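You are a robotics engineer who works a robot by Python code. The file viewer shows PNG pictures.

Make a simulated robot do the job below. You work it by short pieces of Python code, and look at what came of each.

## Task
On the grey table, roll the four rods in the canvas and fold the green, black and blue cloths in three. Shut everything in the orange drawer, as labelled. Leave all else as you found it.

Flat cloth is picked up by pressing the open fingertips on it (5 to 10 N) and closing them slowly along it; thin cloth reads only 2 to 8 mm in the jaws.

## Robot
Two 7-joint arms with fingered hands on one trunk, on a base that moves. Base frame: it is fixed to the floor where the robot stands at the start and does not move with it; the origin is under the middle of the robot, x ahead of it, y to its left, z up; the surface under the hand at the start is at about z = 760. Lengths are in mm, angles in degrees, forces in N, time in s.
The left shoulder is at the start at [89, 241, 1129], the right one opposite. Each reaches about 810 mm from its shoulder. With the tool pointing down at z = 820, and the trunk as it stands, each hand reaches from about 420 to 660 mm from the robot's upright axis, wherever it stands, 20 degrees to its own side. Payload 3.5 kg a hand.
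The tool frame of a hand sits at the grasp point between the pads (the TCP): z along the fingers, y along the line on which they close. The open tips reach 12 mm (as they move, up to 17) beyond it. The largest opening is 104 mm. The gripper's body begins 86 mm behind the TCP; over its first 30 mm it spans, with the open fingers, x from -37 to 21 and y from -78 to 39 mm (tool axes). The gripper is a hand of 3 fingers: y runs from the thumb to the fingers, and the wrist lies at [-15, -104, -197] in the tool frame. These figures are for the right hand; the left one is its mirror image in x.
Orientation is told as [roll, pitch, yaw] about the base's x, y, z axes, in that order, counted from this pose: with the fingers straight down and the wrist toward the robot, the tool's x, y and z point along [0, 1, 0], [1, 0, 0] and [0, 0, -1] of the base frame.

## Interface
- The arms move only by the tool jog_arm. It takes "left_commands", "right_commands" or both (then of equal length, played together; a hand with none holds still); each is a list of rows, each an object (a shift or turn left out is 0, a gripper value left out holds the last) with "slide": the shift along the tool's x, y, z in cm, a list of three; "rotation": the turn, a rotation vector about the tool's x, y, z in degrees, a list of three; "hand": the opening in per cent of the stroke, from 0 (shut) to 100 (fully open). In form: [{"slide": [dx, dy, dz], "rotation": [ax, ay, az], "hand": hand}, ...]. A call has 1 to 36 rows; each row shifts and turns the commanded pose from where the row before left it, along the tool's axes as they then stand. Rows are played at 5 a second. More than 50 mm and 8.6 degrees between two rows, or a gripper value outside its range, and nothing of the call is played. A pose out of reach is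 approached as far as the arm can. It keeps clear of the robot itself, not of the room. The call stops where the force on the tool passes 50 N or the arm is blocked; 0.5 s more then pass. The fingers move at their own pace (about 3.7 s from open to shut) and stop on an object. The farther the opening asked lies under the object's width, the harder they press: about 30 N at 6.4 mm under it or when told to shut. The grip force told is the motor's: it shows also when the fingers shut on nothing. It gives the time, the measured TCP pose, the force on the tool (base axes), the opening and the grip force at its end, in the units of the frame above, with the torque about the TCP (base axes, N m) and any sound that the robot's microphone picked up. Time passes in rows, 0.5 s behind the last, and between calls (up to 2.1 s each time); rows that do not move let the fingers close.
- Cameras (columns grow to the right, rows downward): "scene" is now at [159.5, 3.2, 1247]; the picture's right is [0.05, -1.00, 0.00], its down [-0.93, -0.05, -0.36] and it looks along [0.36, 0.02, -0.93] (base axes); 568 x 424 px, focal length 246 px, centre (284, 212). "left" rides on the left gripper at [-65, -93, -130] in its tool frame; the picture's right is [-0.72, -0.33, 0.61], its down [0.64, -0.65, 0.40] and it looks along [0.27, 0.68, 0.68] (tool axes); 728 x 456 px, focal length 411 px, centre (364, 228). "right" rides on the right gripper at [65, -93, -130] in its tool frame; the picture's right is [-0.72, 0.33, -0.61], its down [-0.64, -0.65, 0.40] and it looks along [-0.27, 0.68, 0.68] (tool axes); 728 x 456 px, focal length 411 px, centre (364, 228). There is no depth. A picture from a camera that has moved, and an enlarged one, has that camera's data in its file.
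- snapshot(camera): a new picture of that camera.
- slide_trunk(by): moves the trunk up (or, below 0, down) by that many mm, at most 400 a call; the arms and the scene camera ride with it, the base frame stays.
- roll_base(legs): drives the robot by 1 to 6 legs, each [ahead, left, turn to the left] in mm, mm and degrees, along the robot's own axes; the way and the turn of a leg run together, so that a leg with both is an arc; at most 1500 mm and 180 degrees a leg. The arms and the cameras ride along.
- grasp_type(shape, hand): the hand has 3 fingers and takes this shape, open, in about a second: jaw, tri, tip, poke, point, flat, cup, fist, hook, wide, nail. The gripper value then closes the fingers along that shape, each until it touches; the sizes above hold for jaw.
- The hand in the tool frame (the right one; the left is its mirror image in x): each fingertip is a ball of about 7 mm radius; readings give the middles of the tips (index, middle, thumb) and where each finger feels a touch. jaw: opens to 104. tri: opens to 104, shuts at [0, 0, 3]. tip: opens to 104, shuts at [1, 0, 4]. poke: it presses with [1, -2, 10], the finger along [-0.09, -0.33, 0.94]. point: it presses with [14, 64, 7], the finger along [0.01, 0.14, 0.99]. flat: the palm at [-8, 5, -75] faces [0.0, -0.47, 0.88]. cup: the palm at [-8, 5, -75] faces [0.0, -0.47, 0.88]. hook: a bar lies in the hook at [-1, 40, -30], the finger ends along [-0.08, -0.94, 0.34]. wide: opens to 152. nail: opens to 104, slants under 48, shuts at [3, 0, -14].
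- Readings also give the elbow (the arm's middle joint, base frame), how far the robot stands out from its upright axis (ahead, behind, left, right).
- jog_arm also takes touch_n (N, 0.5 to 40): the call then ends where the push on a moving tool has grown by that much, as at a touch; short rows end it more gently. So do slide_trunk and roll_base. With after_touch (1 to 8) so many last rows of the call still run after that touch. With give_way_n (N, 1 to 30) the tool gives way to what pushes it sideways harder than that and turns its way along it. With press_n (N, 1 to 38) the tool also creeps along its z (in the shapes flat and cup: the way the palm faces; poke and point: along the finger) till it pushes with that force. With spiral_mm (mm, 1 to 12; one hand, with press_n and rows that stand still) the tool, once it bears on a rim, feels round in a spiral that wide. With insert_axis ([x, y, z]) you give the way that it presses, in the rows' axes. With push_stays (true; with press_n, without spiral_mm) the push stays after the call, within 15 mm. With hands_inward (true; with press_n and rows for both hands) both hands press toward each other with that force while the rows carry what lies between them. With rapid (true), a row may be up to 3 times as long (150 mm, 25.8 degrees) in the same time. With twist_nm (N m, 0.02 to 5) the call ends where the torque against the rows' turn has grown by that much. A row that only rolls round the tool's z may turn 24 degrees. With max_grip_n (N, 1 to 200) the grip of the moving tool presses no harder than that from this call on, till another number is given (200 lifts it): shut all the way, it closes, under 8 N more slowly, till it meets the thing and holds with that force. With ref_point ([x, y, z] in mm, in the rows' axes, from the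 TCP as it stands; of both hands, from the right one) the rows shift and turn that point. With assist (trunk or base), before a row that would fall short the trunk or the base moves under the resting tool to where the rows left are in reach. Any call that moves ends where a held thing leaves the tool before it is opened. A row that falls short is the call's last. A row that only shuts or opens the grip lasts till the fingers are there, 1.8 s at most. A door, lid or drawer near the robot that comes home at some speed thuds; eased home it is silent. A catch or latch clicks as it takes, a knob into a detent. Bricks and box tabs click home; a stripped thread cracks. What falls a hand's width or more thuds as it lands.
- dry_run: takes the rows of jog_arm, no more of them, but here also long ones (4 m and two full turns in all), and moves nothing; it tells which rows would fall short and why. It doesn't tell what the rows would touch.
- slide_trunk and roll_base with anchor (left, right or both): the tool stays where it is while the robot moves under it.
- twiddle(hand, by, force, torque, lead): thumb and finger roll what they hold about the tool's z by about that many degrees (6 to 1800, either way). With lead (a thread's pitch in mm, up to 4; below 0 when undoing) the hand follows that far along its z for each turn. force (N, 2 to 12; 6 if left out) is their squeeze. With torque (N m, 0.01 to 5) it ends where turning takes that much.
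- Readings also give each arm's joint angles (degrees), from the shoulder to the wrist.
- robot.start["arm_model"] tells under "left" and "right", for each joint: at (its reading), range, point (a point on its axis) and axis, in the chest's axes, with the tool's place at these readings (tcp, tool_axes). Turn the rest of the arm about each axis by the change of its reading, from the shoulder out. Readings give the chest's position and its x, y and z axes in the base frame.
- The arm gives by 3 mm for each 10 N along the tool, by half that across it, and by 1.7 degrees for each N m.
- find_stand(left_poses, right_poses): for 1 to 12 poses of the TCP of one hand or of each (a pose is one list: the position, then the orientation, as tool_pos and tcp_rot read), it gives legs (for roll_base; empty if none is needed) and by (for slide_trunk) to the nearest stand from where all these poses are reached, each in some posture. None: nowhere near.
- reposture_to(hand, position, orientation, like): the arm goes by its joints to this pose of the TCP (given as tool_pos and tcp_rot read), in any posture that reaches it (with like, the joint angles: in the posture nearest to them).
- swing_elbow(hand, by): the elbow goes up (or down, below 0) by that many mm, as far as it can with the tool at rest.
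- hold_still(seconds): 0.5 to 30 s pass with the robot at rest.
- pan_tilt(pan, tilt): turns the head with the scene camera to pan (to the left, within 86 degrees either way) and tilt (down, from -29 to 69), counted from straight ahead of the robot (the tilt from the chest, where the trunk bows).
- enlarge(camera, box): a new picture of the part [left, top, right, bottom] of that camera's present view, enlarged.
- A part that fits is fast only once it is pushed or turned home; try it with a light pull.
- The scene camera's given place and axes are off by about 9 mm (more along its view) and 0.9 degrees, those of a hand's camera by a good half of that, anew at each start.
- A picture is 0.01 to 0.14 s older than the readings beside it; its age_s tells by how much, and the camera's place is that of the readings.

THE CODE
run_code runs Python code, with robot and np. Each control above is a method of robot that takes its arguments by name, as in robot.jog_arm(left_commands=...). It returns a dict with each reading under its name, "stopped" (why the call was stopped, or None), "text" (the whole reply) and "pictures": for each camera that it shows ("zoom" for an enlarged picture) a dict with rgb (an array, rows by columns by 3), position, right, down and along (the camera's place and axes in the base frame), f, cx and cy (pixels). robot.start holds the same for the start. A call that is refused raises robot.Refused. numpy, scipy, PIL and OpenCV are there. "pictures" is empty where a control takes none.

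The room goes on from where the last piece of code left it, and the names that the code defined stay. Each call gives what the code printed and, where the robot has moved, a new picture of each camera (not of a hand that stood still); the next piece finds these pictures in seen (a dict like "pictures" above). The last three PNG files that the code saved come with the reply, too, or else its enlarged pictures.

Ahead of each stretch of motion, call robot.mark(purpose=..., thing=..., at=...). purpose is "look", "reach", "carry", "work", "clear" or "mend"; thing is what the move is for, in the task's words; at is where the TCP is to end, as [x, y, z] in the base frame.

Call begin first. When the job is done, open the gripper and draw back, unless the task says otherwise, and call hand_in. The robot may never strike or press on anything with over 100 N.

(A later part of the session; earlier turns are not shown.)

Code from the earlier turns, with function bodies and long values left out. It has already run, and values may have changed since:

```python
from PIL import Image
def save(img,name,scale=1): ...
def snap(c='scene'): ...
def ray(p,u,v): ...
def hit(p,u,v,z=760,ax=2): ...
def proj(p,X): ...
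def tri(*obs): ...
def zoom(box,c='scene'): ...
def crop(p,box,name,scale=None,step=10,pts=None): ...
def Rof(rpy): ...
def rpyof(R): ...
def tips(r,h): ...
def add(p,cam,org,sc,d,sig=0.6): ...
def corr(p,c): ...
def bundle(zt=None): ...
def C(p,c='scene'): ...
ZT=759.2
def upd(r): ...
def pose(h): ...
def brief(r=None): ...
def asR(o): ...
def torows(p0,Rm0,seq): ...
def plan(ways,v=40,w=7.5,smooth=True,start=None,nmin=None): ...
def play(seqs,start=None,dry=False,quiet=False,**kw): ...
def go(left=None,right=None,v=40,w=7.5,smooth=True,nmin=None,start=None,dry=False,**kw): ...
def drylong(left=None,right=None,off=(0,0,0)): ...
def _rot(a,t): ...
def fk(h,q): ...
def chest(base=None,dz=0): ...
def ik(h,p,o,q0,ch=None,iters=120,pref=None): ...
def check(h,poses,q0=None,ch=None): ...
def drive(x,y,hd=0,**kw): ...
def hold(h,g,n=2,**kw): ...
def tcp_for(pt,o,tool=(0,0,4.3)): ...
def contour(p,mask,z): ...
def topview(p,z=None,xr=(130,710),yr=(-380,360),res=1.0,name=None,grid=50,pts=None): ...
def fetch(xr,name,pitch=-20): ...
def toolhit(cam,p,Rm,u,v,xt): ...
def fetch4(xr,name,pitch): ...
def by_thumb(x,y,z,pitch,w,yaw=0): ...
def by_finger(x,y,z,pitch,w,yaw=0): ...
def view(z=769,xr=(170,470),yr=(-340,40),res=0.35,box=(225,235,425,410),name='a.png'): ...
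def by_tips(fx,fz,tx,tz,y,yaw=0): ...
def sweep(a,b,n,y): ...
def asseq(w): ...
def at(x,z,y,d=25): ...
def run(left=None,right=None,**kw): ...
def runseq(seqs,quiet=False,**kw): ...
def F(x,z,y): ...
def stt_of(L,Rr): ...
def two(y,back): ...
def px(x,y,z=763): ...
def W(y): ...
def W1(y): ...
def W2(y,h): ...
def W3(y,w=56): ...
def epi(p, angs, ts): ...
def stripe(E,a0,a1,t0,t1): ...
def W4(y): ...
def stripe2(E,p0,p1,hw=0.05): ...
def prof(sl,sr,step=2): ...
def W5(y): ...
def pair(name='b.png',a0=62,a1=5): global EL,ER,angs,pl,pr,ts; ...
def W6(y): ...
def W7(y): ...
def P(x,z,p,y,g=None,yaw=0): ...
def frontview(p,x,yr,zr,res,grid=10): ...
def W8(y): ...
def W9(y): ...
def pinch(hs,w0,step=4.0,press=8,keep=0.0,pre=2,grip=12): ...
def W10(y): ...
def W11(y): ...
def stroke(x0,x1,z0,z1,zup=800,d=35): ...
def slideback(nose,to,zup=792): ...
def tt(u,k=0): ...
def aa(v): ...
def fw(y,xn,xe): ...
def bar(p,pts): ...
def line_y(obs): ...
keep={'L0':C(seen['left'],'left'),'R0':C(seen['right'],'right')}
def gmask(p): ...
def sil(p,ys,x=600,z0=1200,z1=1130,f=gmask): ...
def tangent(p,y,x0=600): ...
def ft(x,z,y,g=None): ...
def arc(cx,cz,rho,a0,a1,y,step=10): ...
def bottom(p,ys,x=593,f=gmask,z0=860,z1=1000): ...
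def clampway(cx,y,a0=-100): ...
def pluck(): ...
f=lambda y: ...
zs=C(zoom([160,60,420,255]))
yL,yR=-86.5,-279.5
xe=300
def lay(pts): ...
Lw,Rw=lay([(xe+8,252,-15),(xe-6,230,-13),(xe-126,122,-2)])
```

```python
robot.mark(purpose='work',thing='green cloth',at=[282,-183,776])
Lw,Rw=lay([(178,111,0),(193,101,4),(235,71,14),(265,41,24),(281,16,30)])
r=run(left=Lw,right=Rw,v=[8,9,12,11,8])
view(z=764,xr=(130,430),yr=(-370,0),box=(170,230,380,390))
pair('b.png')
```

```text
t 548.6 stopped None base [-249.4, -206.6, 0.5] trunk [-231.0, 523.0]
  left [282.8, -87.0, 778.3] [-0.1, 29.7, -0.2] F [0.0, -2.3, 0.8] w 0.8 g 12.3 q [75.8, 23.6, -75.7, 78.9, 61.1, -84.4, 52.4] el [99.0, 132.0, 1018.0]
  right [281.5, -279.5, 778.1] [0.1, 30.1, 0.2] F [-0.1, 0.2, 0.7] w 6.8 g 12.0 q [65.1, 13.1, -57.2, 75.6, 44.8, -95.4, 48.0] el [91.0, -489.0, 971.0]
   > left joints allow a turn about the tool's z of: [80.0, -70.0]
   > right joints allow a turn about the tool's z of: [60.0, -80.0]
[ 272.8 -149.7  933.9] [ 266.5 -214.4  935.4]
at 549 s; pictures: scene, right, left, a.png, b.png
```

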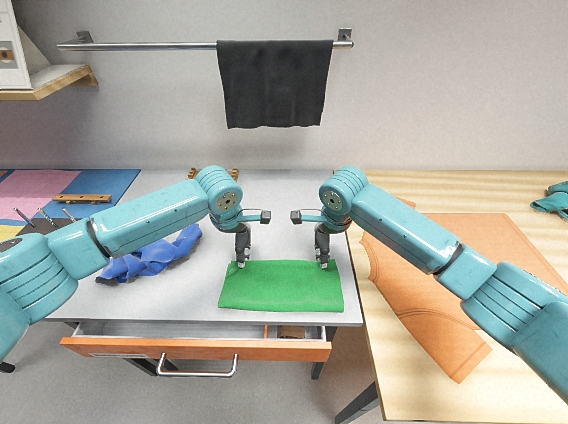

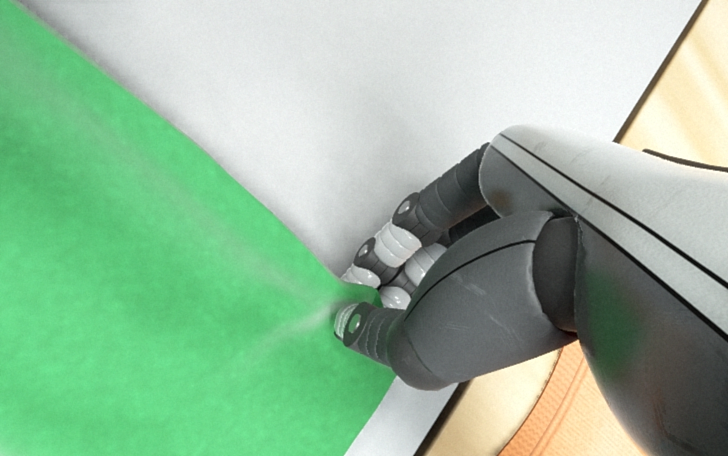

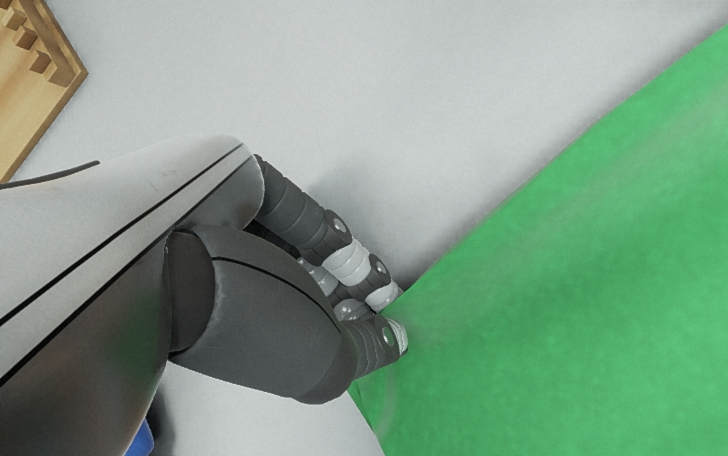

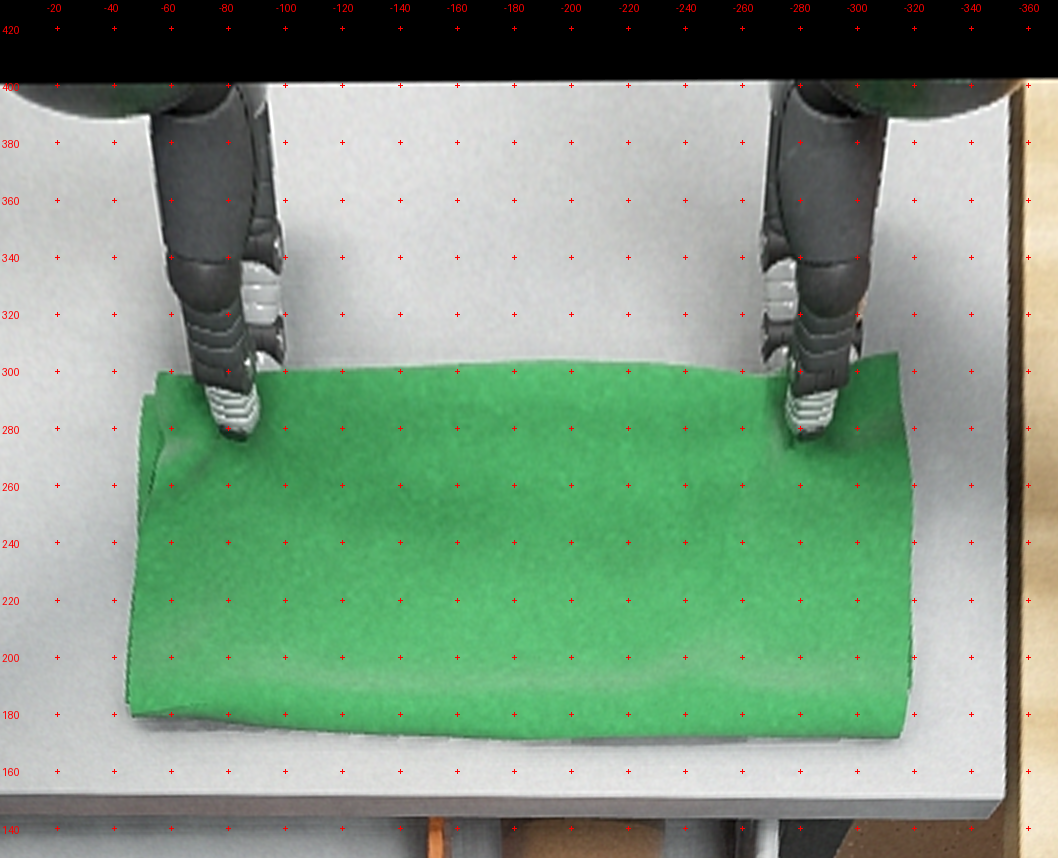

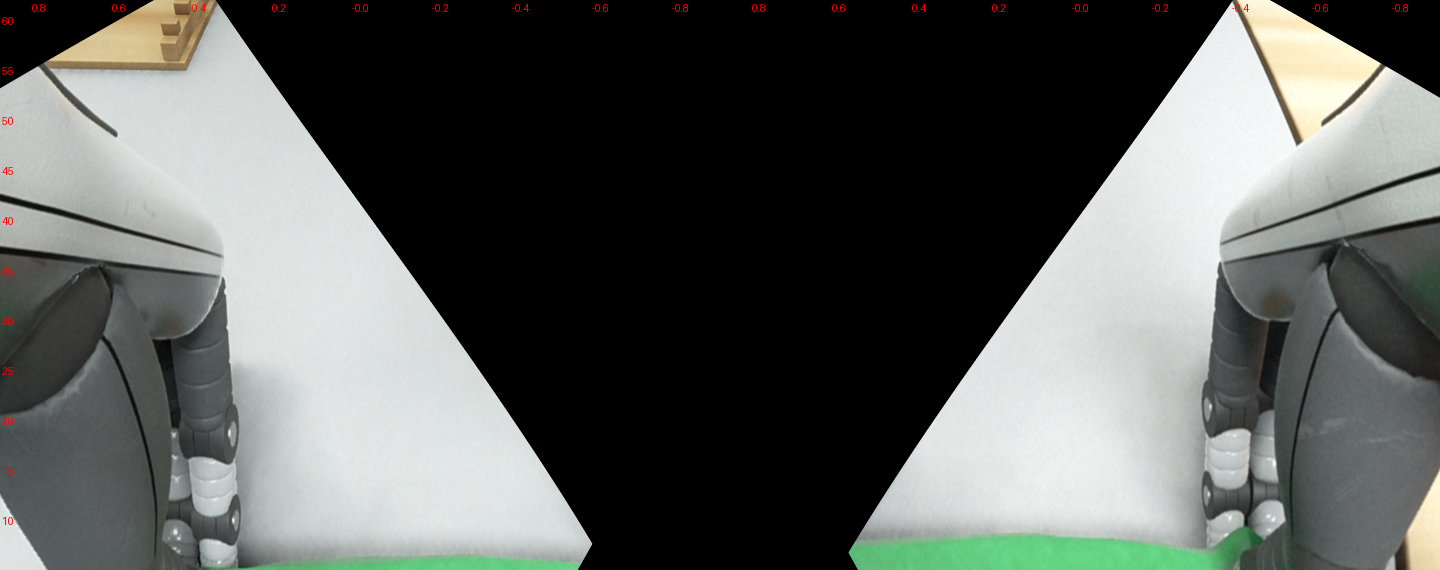

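```python
robot.mark(purpose='clear',thing='green cloth',at=[315,-183,815])
def rel(x,y): return [P(x-2,ZT+18,30,y,9),P(x-1,ZT+20,30,y,16),P(x+20,ZT+26,28,y,18),P(x+28,ZT+55,20,y,30)]
r=run(left=rel(281,yL),right=rel(281,yR),v=[5,5,8,14],nmin=[2,1,0,0])
view(z=764,xr=(130,430),yr=(-370,0),box=(170,230,380,390))
```

```text
t 550.7 stopped None base [-249.4, -206.6, 0.5] trunk [-231.0, 523.0]
  left [311.1, -85.6, 816.7] [0.2, 20.3, 0.4] F [0.0, -0.6, 0.3] w 30.8 g 0.1 q [79.7, 25.8, -76.2, 84.6, 56.6, -83.1, 56.7] el [102.0, 143.0, 1037.0]
  right [310.7, -279.6, 816.8] [0.2, 20.2, -0.3] F [0.7, -0.3, 0.0] w 30.2 g 0.1 q [68.1, 15.3, -57.8, 81.9, 41.1, -94.0, 51.4] el [98.0, -500.0, 985.0]
   > left joints allow a turn about the tool's z of: [90.0, -80.0]
   > right joints allow a turn about the tool's z of: [70.0, -90.0]
at 551 s; pictures: scene, right, left, a.png
```

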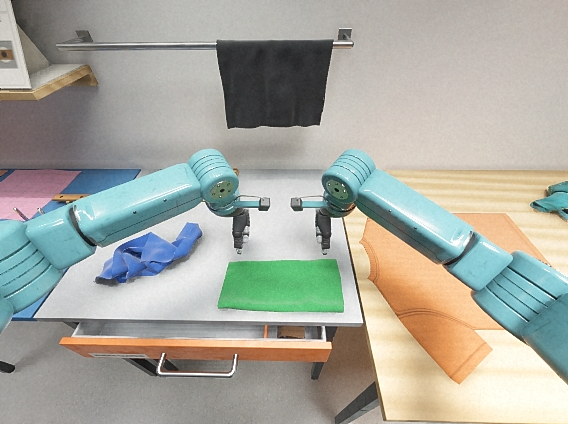

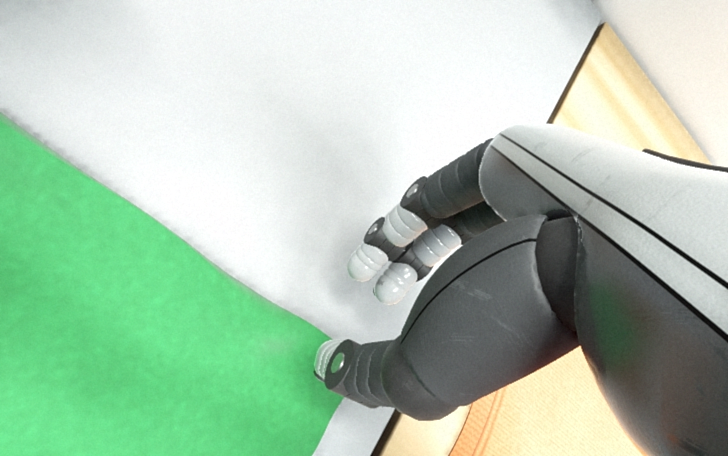

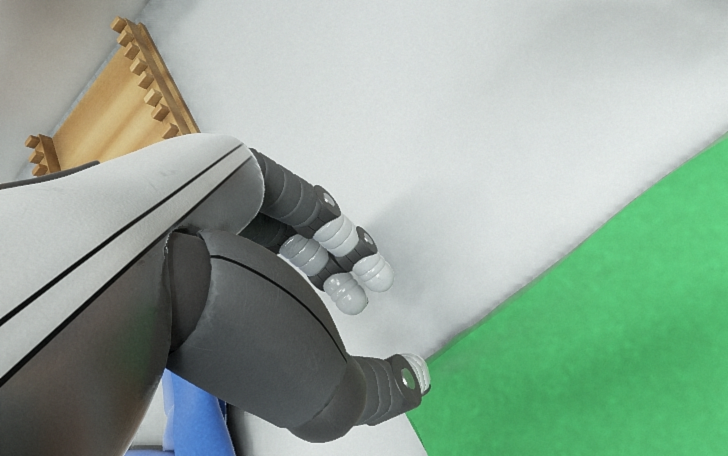

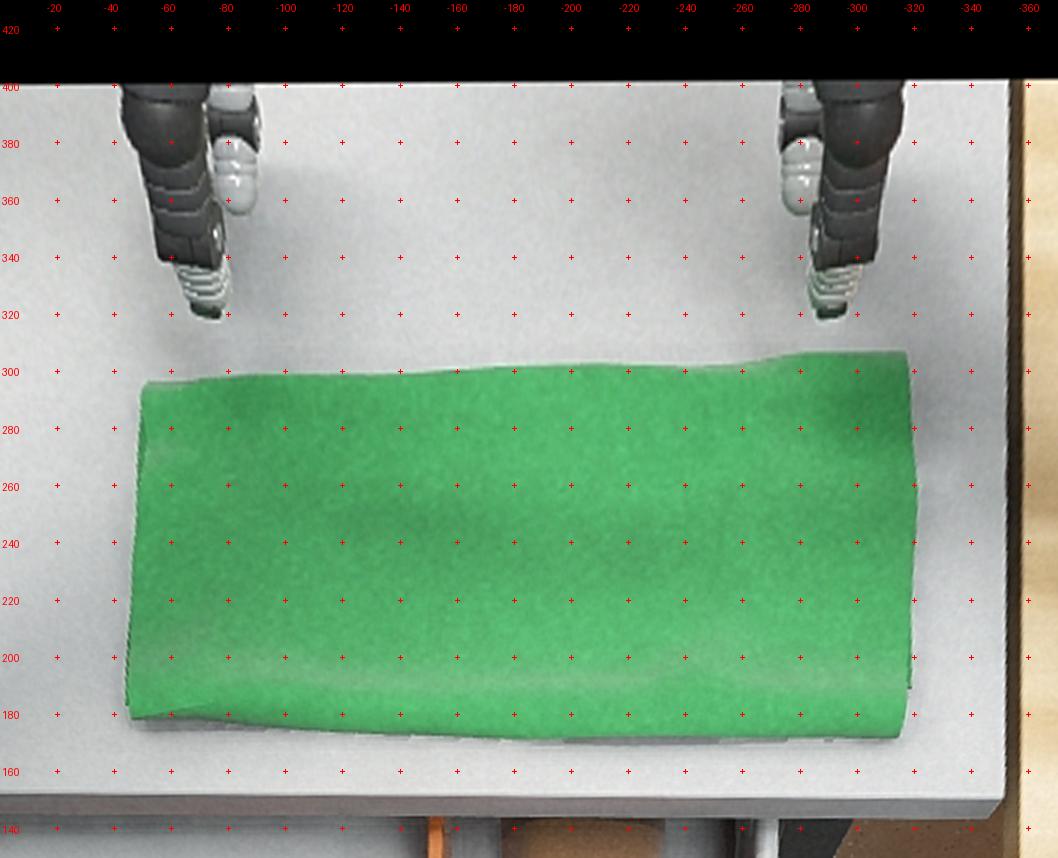

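```python
sc=C(seen['scene']);print(sc['position'],sc['along'])
print([np.round(hit(sc,284,423,z)) for z in(0,200,400,680)])
print('wood leg',np.round(hit(sc,345,423,0)),'corner',np.round(hit(sc,385,423,760)))
print(robot.start['text'][:1500])
Image.fromarray(robot.start['pictures']['scene']['rgb']).resize((1136,848)).save('a.png')
```

```text
[ -48.  -196.5 1282.9] [ 0.7  0.  -0.7]
[array([  52., -183.,    0.]), array([  36., -185.,  200.]), array([  21., -187.,  400.]), array([  -1., -190.,  680.])]
wood leg [  55. -425.    0.] corner [  -5. -354.  760.]
t: 0.0
left_tool_pos: [539.3, 240.5, 849.9]
left_tcp_rot: [0.0, 0.0, 0.0]
left_ft_force: [0.0, 0.0, 0.0]
left_wrist_torque: [0.0, 0.0, 0.0]
left_width: 103.5
left_grip_force: 0.1
left_shape: jaw
left_fingertips: [[-6.4, 58.5, 3.3], [11.3, 58.8, 3.7], [0.1, -58.7, 2.4]]
left_joint angles: [44.2, 40.9, -32.7, 116.2, 30.9, -88.0, 41.0]
left_elbow: [239.0, 426.0, 943.0]
right_tool_pos: [446.2, -156.3, 881.7]
right_tcp_rot: [0.0, 0.1, 0.0]
right_ft_force: [0.0, 0.0, 0.0]
right_wrist_torque: [0.0, 0.0, 0.0]
right_width: 103.5
right_grip_force: 0.0
right_shape: jaw
right_fingertips: [[5.2, 58.4, 3.2], [-11.0, 60.0, 4.4], [0.1, -58.5, 2.6]]
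right_joint angles: [62.9, 43.9, -60.8, 137.0, -145.8, 101.3, -107.4]
right_elbow: [282.0, -432.0, 995.0]
trunk travel left (down, up): [-227.0, 527.0]
robot x, y, heading: [-0.8, -0.2, -0.2]
stands out: [620.0, 240.0, 500.0, 500.0]
chest position: [69.6, 0.0, 1133.1]
chest axes: [[0.9812, 0.0, -0.1932], [0.0, 1.0, 0.0], [0.1932, 0.0, 0.9812]]
head pan, tilt: [3.1, 69.2]
at 551 s; pictures: a.png
```

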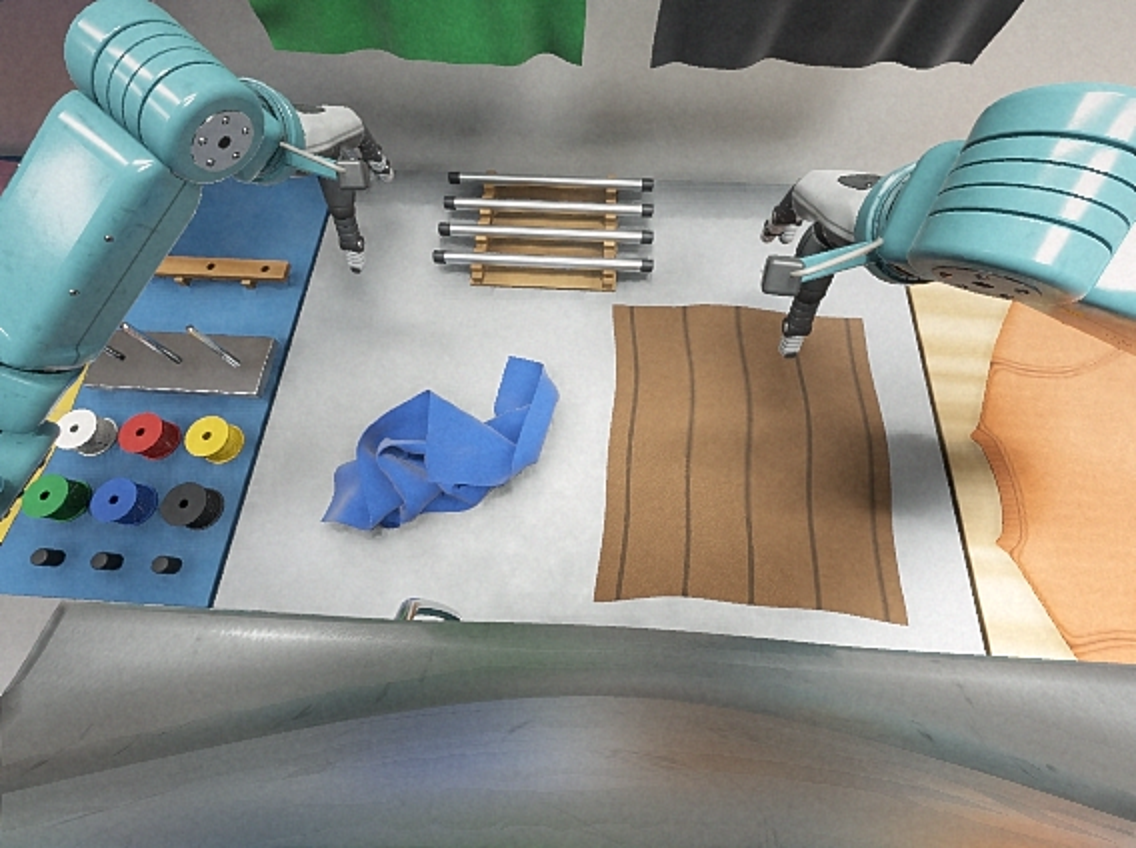

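```python
robot.mark(purpose='reach',thing='black cloth',at=[530,-166,1170])
yL,yR=-68,-264
f=lambda y0,y:[([335,(y0*2+y-137)/3,930],[0,0,0],46),([421,y-137,1170],[0,-35,0],46)]
r=run(left=f(-86,yL),right=f(-280,yR),v=42)
r=upd(robot.roll_base(legs=[[10,105,0],[100,30,0]]));brief()
zs=C(zoom([270,20,490,185]));Image.fromarray(zs['rgb']).resize((1136,848),Image.BICUBIC).save('b.png')
```

```text
t 553.3 stopped None base [-249.4, -206.6, 0.5] trunk [-231.0, 523.0]
  left [419.6, -205.1, 1170.7] [0.0, -35.3, 0.0] F [0.0, 0.6, -0.9] w 46.2 g 0.1 q [108.0, 9.4, -72.7, 85.0, 26.6, -84.2, 68.1] el [134.0, 59.0, 1179.0]
  right [420.2, -400.3, 1171.1] [-0.2, -35.1, 0.2] F [-0.4, 0.0, -0.6] w 45.2 g 0.0 q [88.8, 34.3, -45.1, 102.6, 27.9, -82.2, 44.4] el [99.0, -597.1, 1098.0]
   > left joints allow a turn about the tool's z of: [110.0, -70.0]
   > right joints allow a turn about the tool's z of: [130.0, -120.0]
t 555.5 stopped None base [-143.5, -72.9, 0.5] trunk [-231.0, 523.0]
  left [528.1, -66.6, 1169.5] [0.0, -35.2, 0.3] F [0.3, 0.0, -0.5] w 46.2 g 0.0 q [107.9, 9.4, -72.8, 85.1, 26.6, -84.2, 68.2] el [241.0, 197.0, 1178.0]
  right [529.7, -261.1, 1170.0] [-0.2, -35.0, 0.4] F [0.3, -0.6, -0.3] w 45.2 g 0.0 q [88.7, 34.2, -45.1, 102.6, 27.8, -82.3, 44.5] el [209.0, -460.0, 1098.0]
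at 556 s; pictures: scene, right, left, b.png
```

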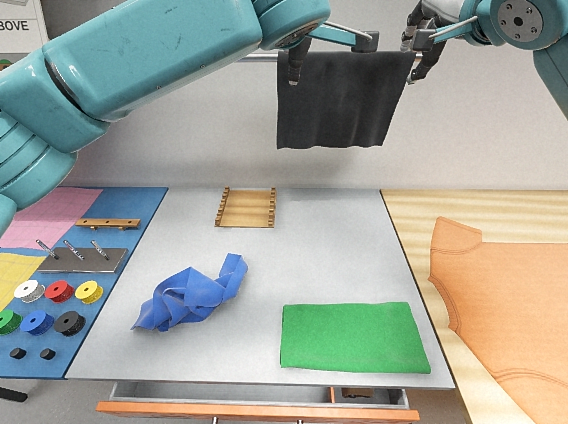

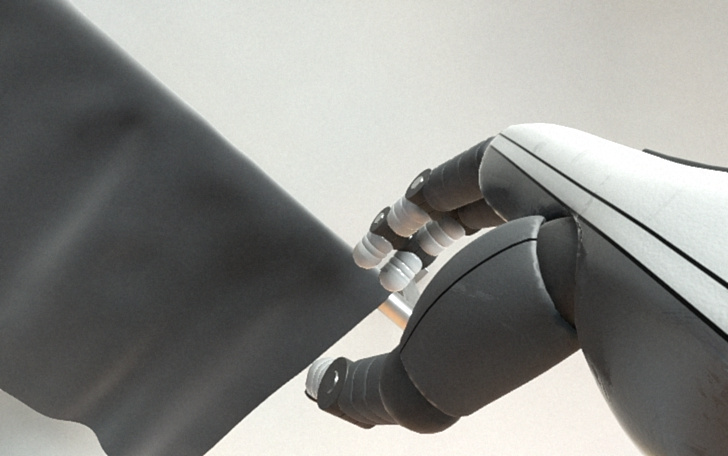

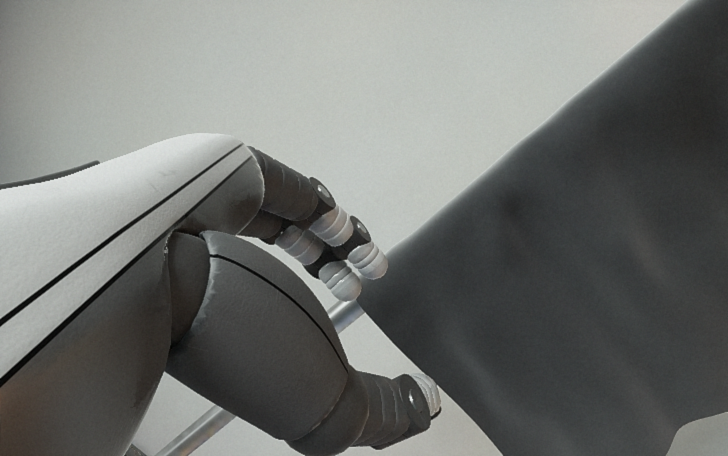

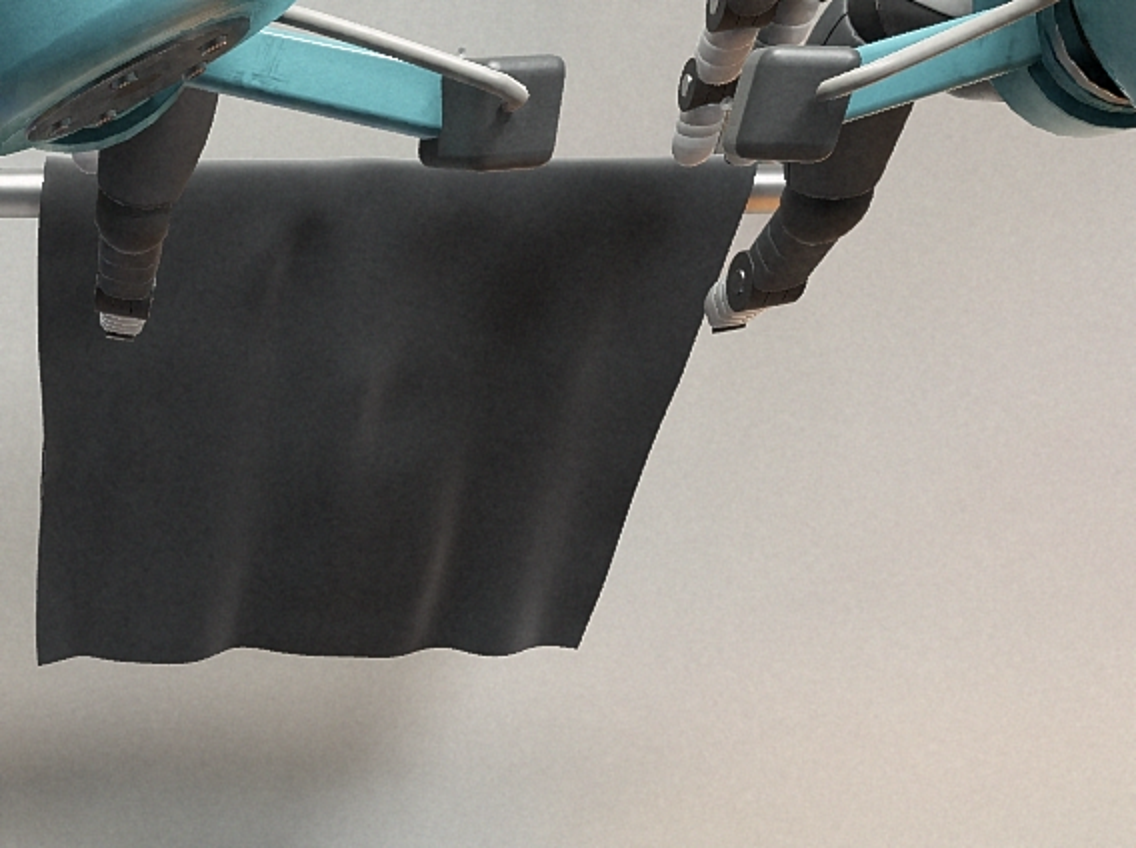

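```python
kmask=lambda p:-p['rgb'].astype(float).mean(-1)
print('edges',hit(zs,42/2,190/2,594,0),hit(zs,750/2,185/2,594,0),'bottom',bottom(zs,[-40,-80,-120,-160,-200,-240,-270],f=kmask))
kl=C(seen['left'],'left');kr=C(seen['right'],'right')
print('top L',[float(v) for v in sil(kl,[-90,-110,-130],x=603,f=kmask)],'R',[float(v) for v in sil(kr,[-240,-220,-200],x=603,f=kmask)])
print(hit(kl,358,302,596,0),hit(kr,388,296,598,0))
yL,yR=-68,-261
robot.mark(purpose='reach',thing='black cloth',at=[594,-165,1146])
f=lambda y:[ft(600,1187,y),ft(628,1183,y),ft(629,1160,y)]
r=run(left=f(yL),right=f(yR),v=[14,12,10])
r=go(left=[ft(616,1160,yL)],right=[ft(616,1160,yR)],v=1.5,touch_n=3)
print(tips(r,'left'),tips(r,'right'))
```

```text
edges [ 594.   -37.2 1162.7] [ 594.  -293.9 1162.9] bottom [969.8, 968.6, 976.2, 972.6, 972.4, 972.6, 977.8]
top L [1169.1, 1169.3, 1168.9] R [1169.1, 1168.9, 1169.0]
[ 596.   -35.4 1163.1] [ 598.  -296.8 1164.3]
t 558.0 stopped None base [-143.0, -72.8, 0.5] trunk [-231.0, 523.0]
  left [601.6, -68.3, 1146.6] [0.0, -35.1, -0.2] F [0.5, 0.2, -0.5] w 46.2 g 0.0 q [105.4, 2.9, -72.7, 63.2, 24.2, -68.6, 62.0] el [244.0, 163.0, 1165.0]
  right [601.7, -260.6, 1146.5] [-0.2, -35.1, 0.4] F [0.1, -0.3, -0.3] w 45.2 g 0.0 q [88.8, 27.7, -46.7, 83.9, 24.5, -69.2, 39.4] el [224.0, -428.0, 1095.0]
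   > left joints allow a turn about the tool's z of: [70.0, -40.0]
   > right joints allow a turn about the tool's z of: [90.0, -80.0]
t 560.3 stopped None base [-143.0, -72.8, 0.5] trunk [-231.0, 523.0]
  left [590.6, -68.7, 1146.9] [0.0, -35.1, 0.4] F [2.5, -0.1, 1.1] w 46.9 g 0.1 q [106.2, 4.2, -74.4, 67.2, 24.9, -71.3, 64.5] el [244.0, 169.1, 1169.0]
  right [590.3, -260.8, 1145.8] [0.4, -35.0, -0.4] F [2.6, 0.3, 0.3] w 46.2 g 0.0 q [87.9, 28.8, -46.2, 87.7, 24.1, -71.7, 41.0] el [222.0, -434.0, 1090.0]
   > left joints allow a turn about the tool's z of: [80.0, -50.0]
   > right joints allow a turn about the tool's z of: [100.0, -90.0]
[[ 619.3  -74.6 1160.4]
 [ 619.1  -58.  1161.7]
 [ 567.1  -69.4 1126.6]] [[ 618.3 -255.2 1159.8]
 [ 618.  -271.2 1160. ]
 [ 566.5 -261.1 1125.4]]
at 560 s; pictures: scene, right, left
```

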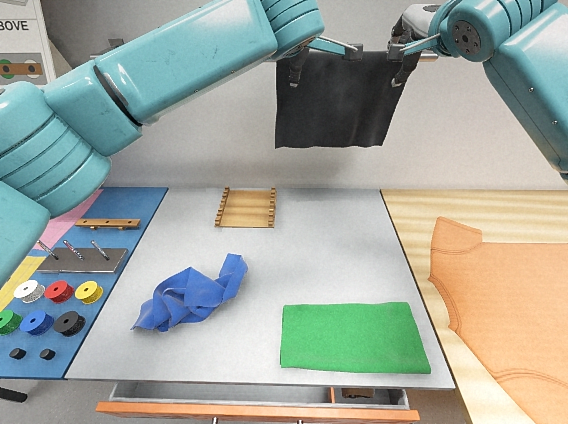

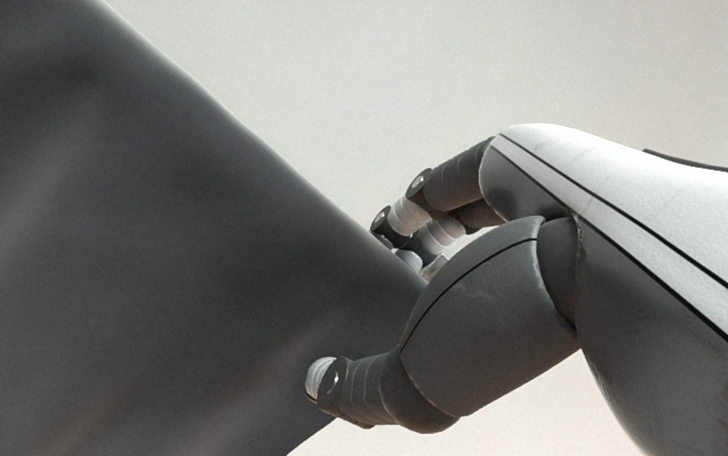

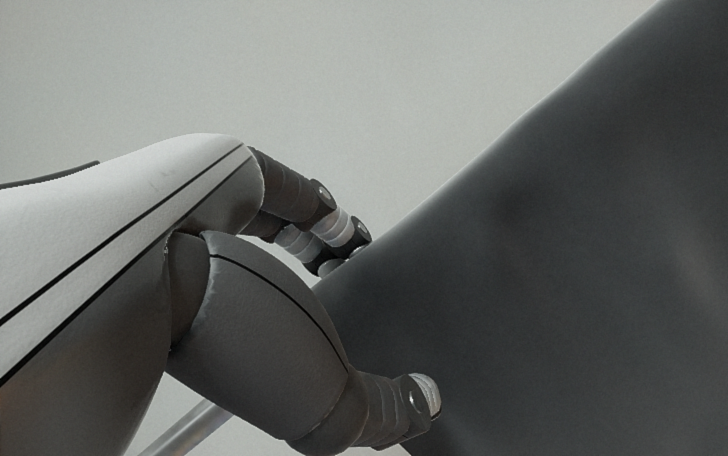

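```python
robot.mark(purpose='work',thing='black cloth (shift it on the rail)',at=[563,-165,1169])
cL,cR=601.7,601.0
Lw=arc(cL,1159.7,15.0,-90,58,yL)+[ft(cL-20,1160+13,yL),ft(cL-12,1160+23,yL)]
Rw=arc(cR,1159.7,15.0,-90,58,yR)+[ft(cR-20,1160+13,yR),ft(cR-12,1160+23,yR)]
r=run(left=Lw,right=Rw,v=10,nmin=[1]*len(Lw),smooth=False)
zs=C(zoom([255,30,455,190]));Image.fromarray(zs['rgb']).resize((1136,848),Image.BICUBIC).point(lambda v:int(255*(v/255)**0.7)).save('b.png')
print(bottom(zs,[-40,-80,-120,-160,-200,-240,-270],f=kmask))
```

```text
t 565.1 stopped None base [-143.0, -72.8, 0.5] trunk [-231.0, 523.0]
  left [561.0, -67.6, 1169.9] [0.0, -34.8, -0.2] F [-1.0, -0.3, -0.9] w 46.7 g 0.1 q [107.6, 6.6, -72.0, 75.1, 26.5, -77.6, 64.1] el [243.0, 183.0, 1177.0]
  right [560.7, -262.0, 1169.1] [-0.2, -35.0, -0.1] F [-0.1, -0.4, 0.0] w 45.8 g 0.0 q [89.9, 31.2, -45.9, 94.2, 26.5, -77.7, 42.1] el [217.0, -445.0, 1101.1]
   > left joints allow a turn about the tool's z of: [90.0, -60.0]
   > right joints allow a turn about the tool's z of: [110.0, -100.0]
[860.0, 860.0, 860.0, 860.0, 860.0, 860.0, 860.0]
at 565 s; pictures: scene, right, left, b.png
```

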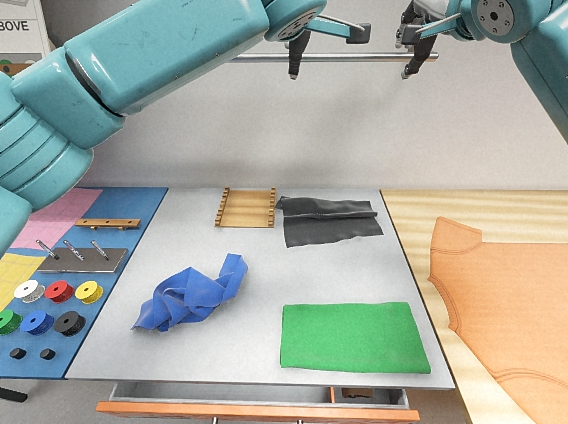

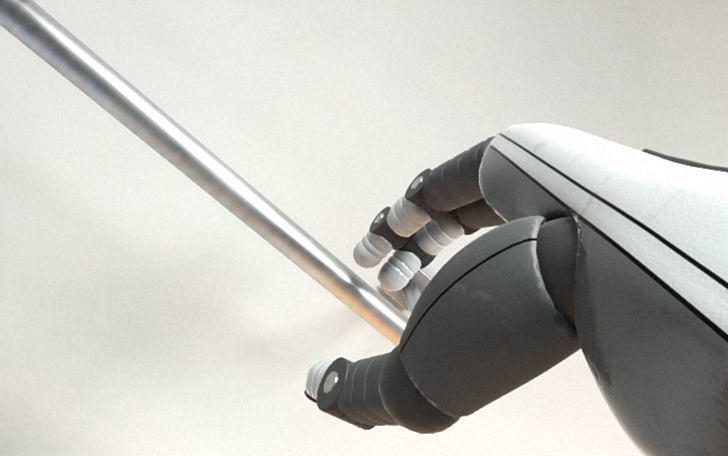

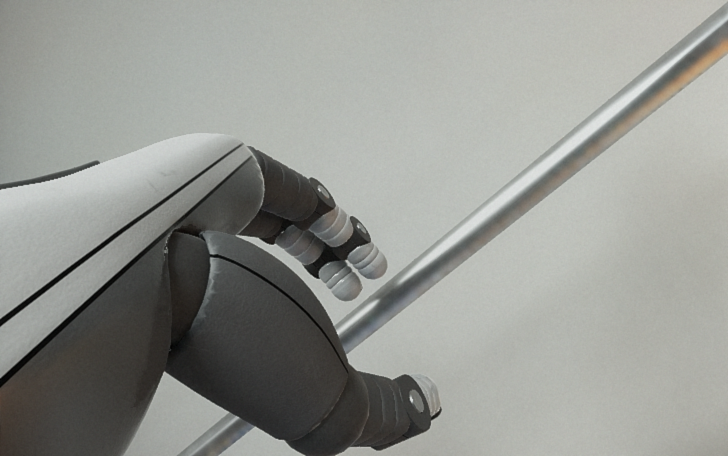

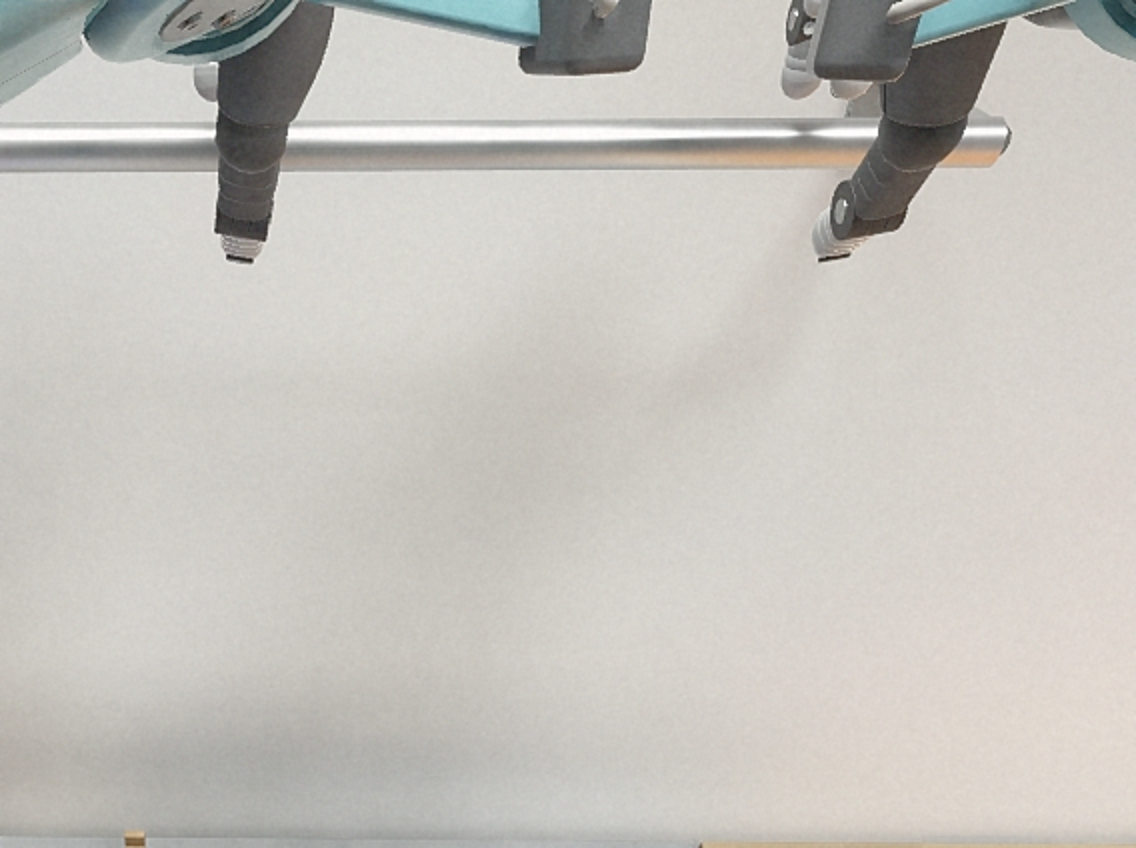

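```python
print([l for l in r['text'].split('\n') if 'sound' in l or 'thud' in l or 'hear' in l])
zs=C(zoom([265,175,395,270]));Image.fromarray(zs['rgb']).resize((1420,1060),Image.BICUBIC).point(lambda v:int(255*(v/255)**0.65)).save('b.png')
zs=C(zoom([205,160,405,280]))
topview(zs,z=762,xr=(420,700),yr=(-340,170),res=0.4,grid=20).point(lambda v:int(255*(v/255)**0.65)).save('a.png')
keep['blueB']=C(zoom([125,245,255,340]));topview(keep['blueB'],z=770,xr=(200,480),yr=(-20,320),res=0.3,name='c.png',grid=20)
```

```text
[]
at 565 s; pictures: b.png, a.png, c.png
```

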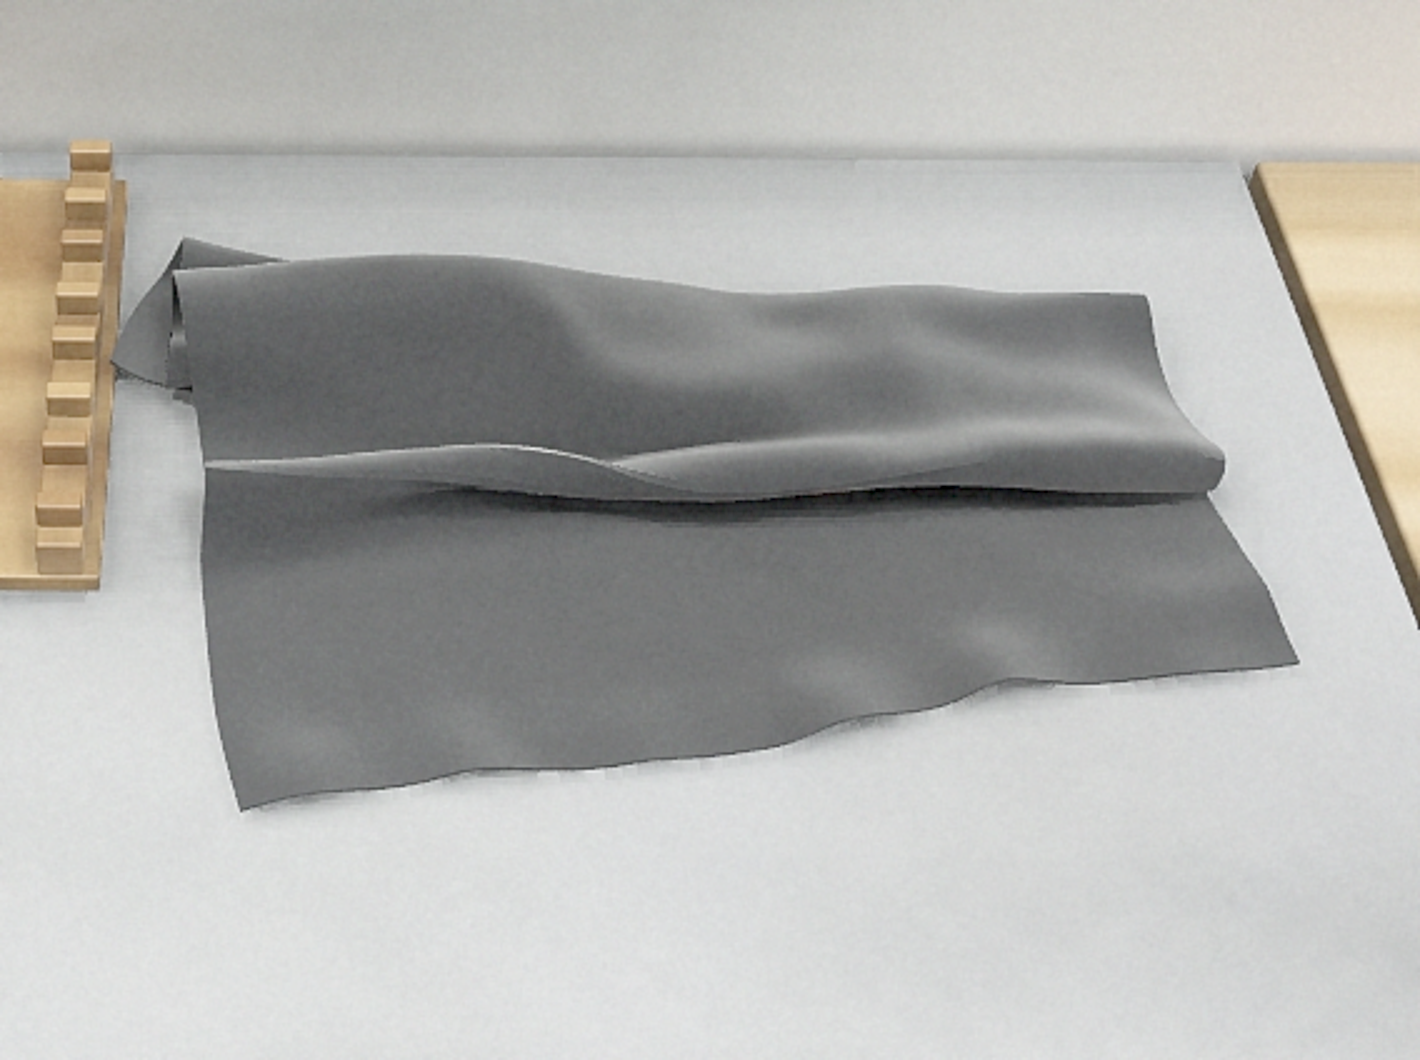

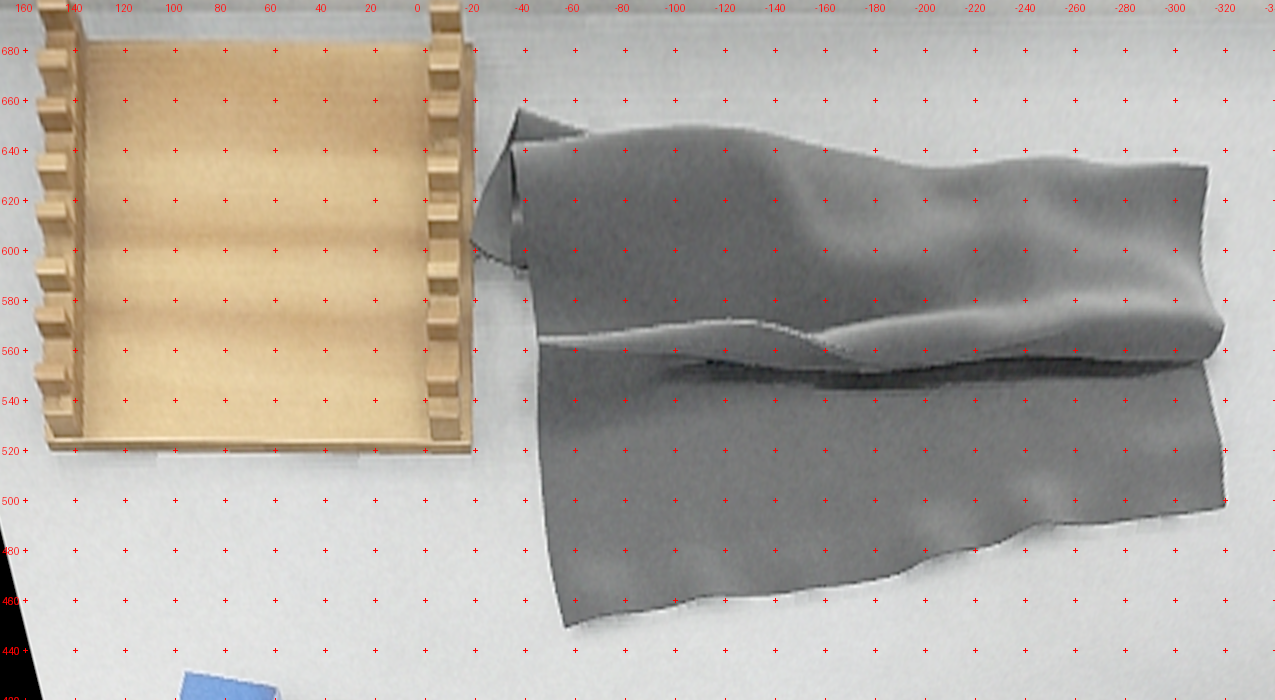

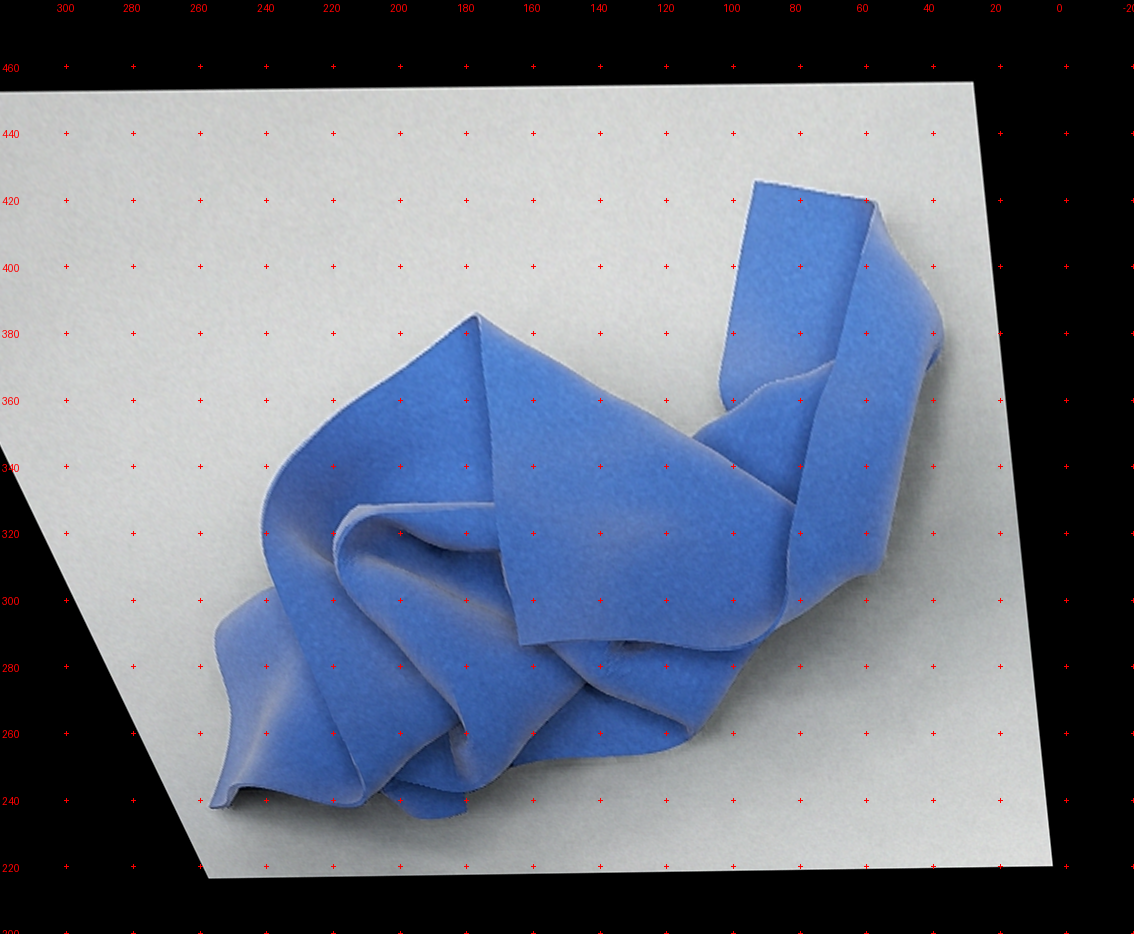

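```python
robot.mark(purpose='mend',thing='black cloth',at=[550,-180,812])
yL,yR=-80,-278
f=lambda y0,y:[([520,y0,1150],[0,-32,0],40),([490,y,1000],[0,-15,0],36),([490,y,815],[0,0,0],36)]
r=run(left=f(-68,yL),right=f(-262,yR),v=[20,42,36])
drive(-88,-73);brief()
pair('b.png')
im=Image.open('b.png').point(lambda v:int(255*(v/255)**0.6));im.save('b.png')
```

```text
t 568.2 stopped None base [-143.0, -72.8, 0.5] trunk [-231.0, 523.0]
  left [490.8, -80.4, 814.9] [0.1, 0.0, -0.1] F [0.1, -0.9, -0.1] w 37.8 g 0.0 q [79.9, 3.4, -80.5, 66.4, 34.0, -71.9, 66.5] el [228.0, 164.0, 1029.0]
  right [488.6, -277.8, 815.6] [-0.2, 0.1, 0.0] F [0.4, 0.5, 0.4] w 36.7 g 0.0 q [61.9, 34.9, -53.7, 89.5, 33.1, -72.3, 44.2] el [163.0, -461.0, 982.0]
   > left joints allow a turn about the tool's z of: [80.0, -50.0]
   > right joints allow a turn about the tool's z of: [100.0, -90.0]
t 569.4 stopped None base [-90.1, -75.3, 0.5] trunk [-231.0, 523.0]
  left [545.0, -80.5, 814.7] [0.1, -0.1, -0.1] F [-0.4, -1.0, 0.6] w 37.4 g 0.0 q [79.9, 3.5, -80.5, 66.5, 33.9, -71.9, 66.6] el [281.0, 165.0, 1029.0]
  right [542.9, -277.7, 815.0] [-0.2, 0.1, 0.0] F [0.0, 0.2, 0.1] w 36.7 g 0.0 q [61.9, 34.9, -53.8, 89.5, 33.0, -72.2, 44.2] el [217.0, -461.0, 982.0]
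[ 459.3 -143.6  945.4] [ 451.4 -211.6  943.9]
at 569 s; pictures: scene, right, left, b.png
```

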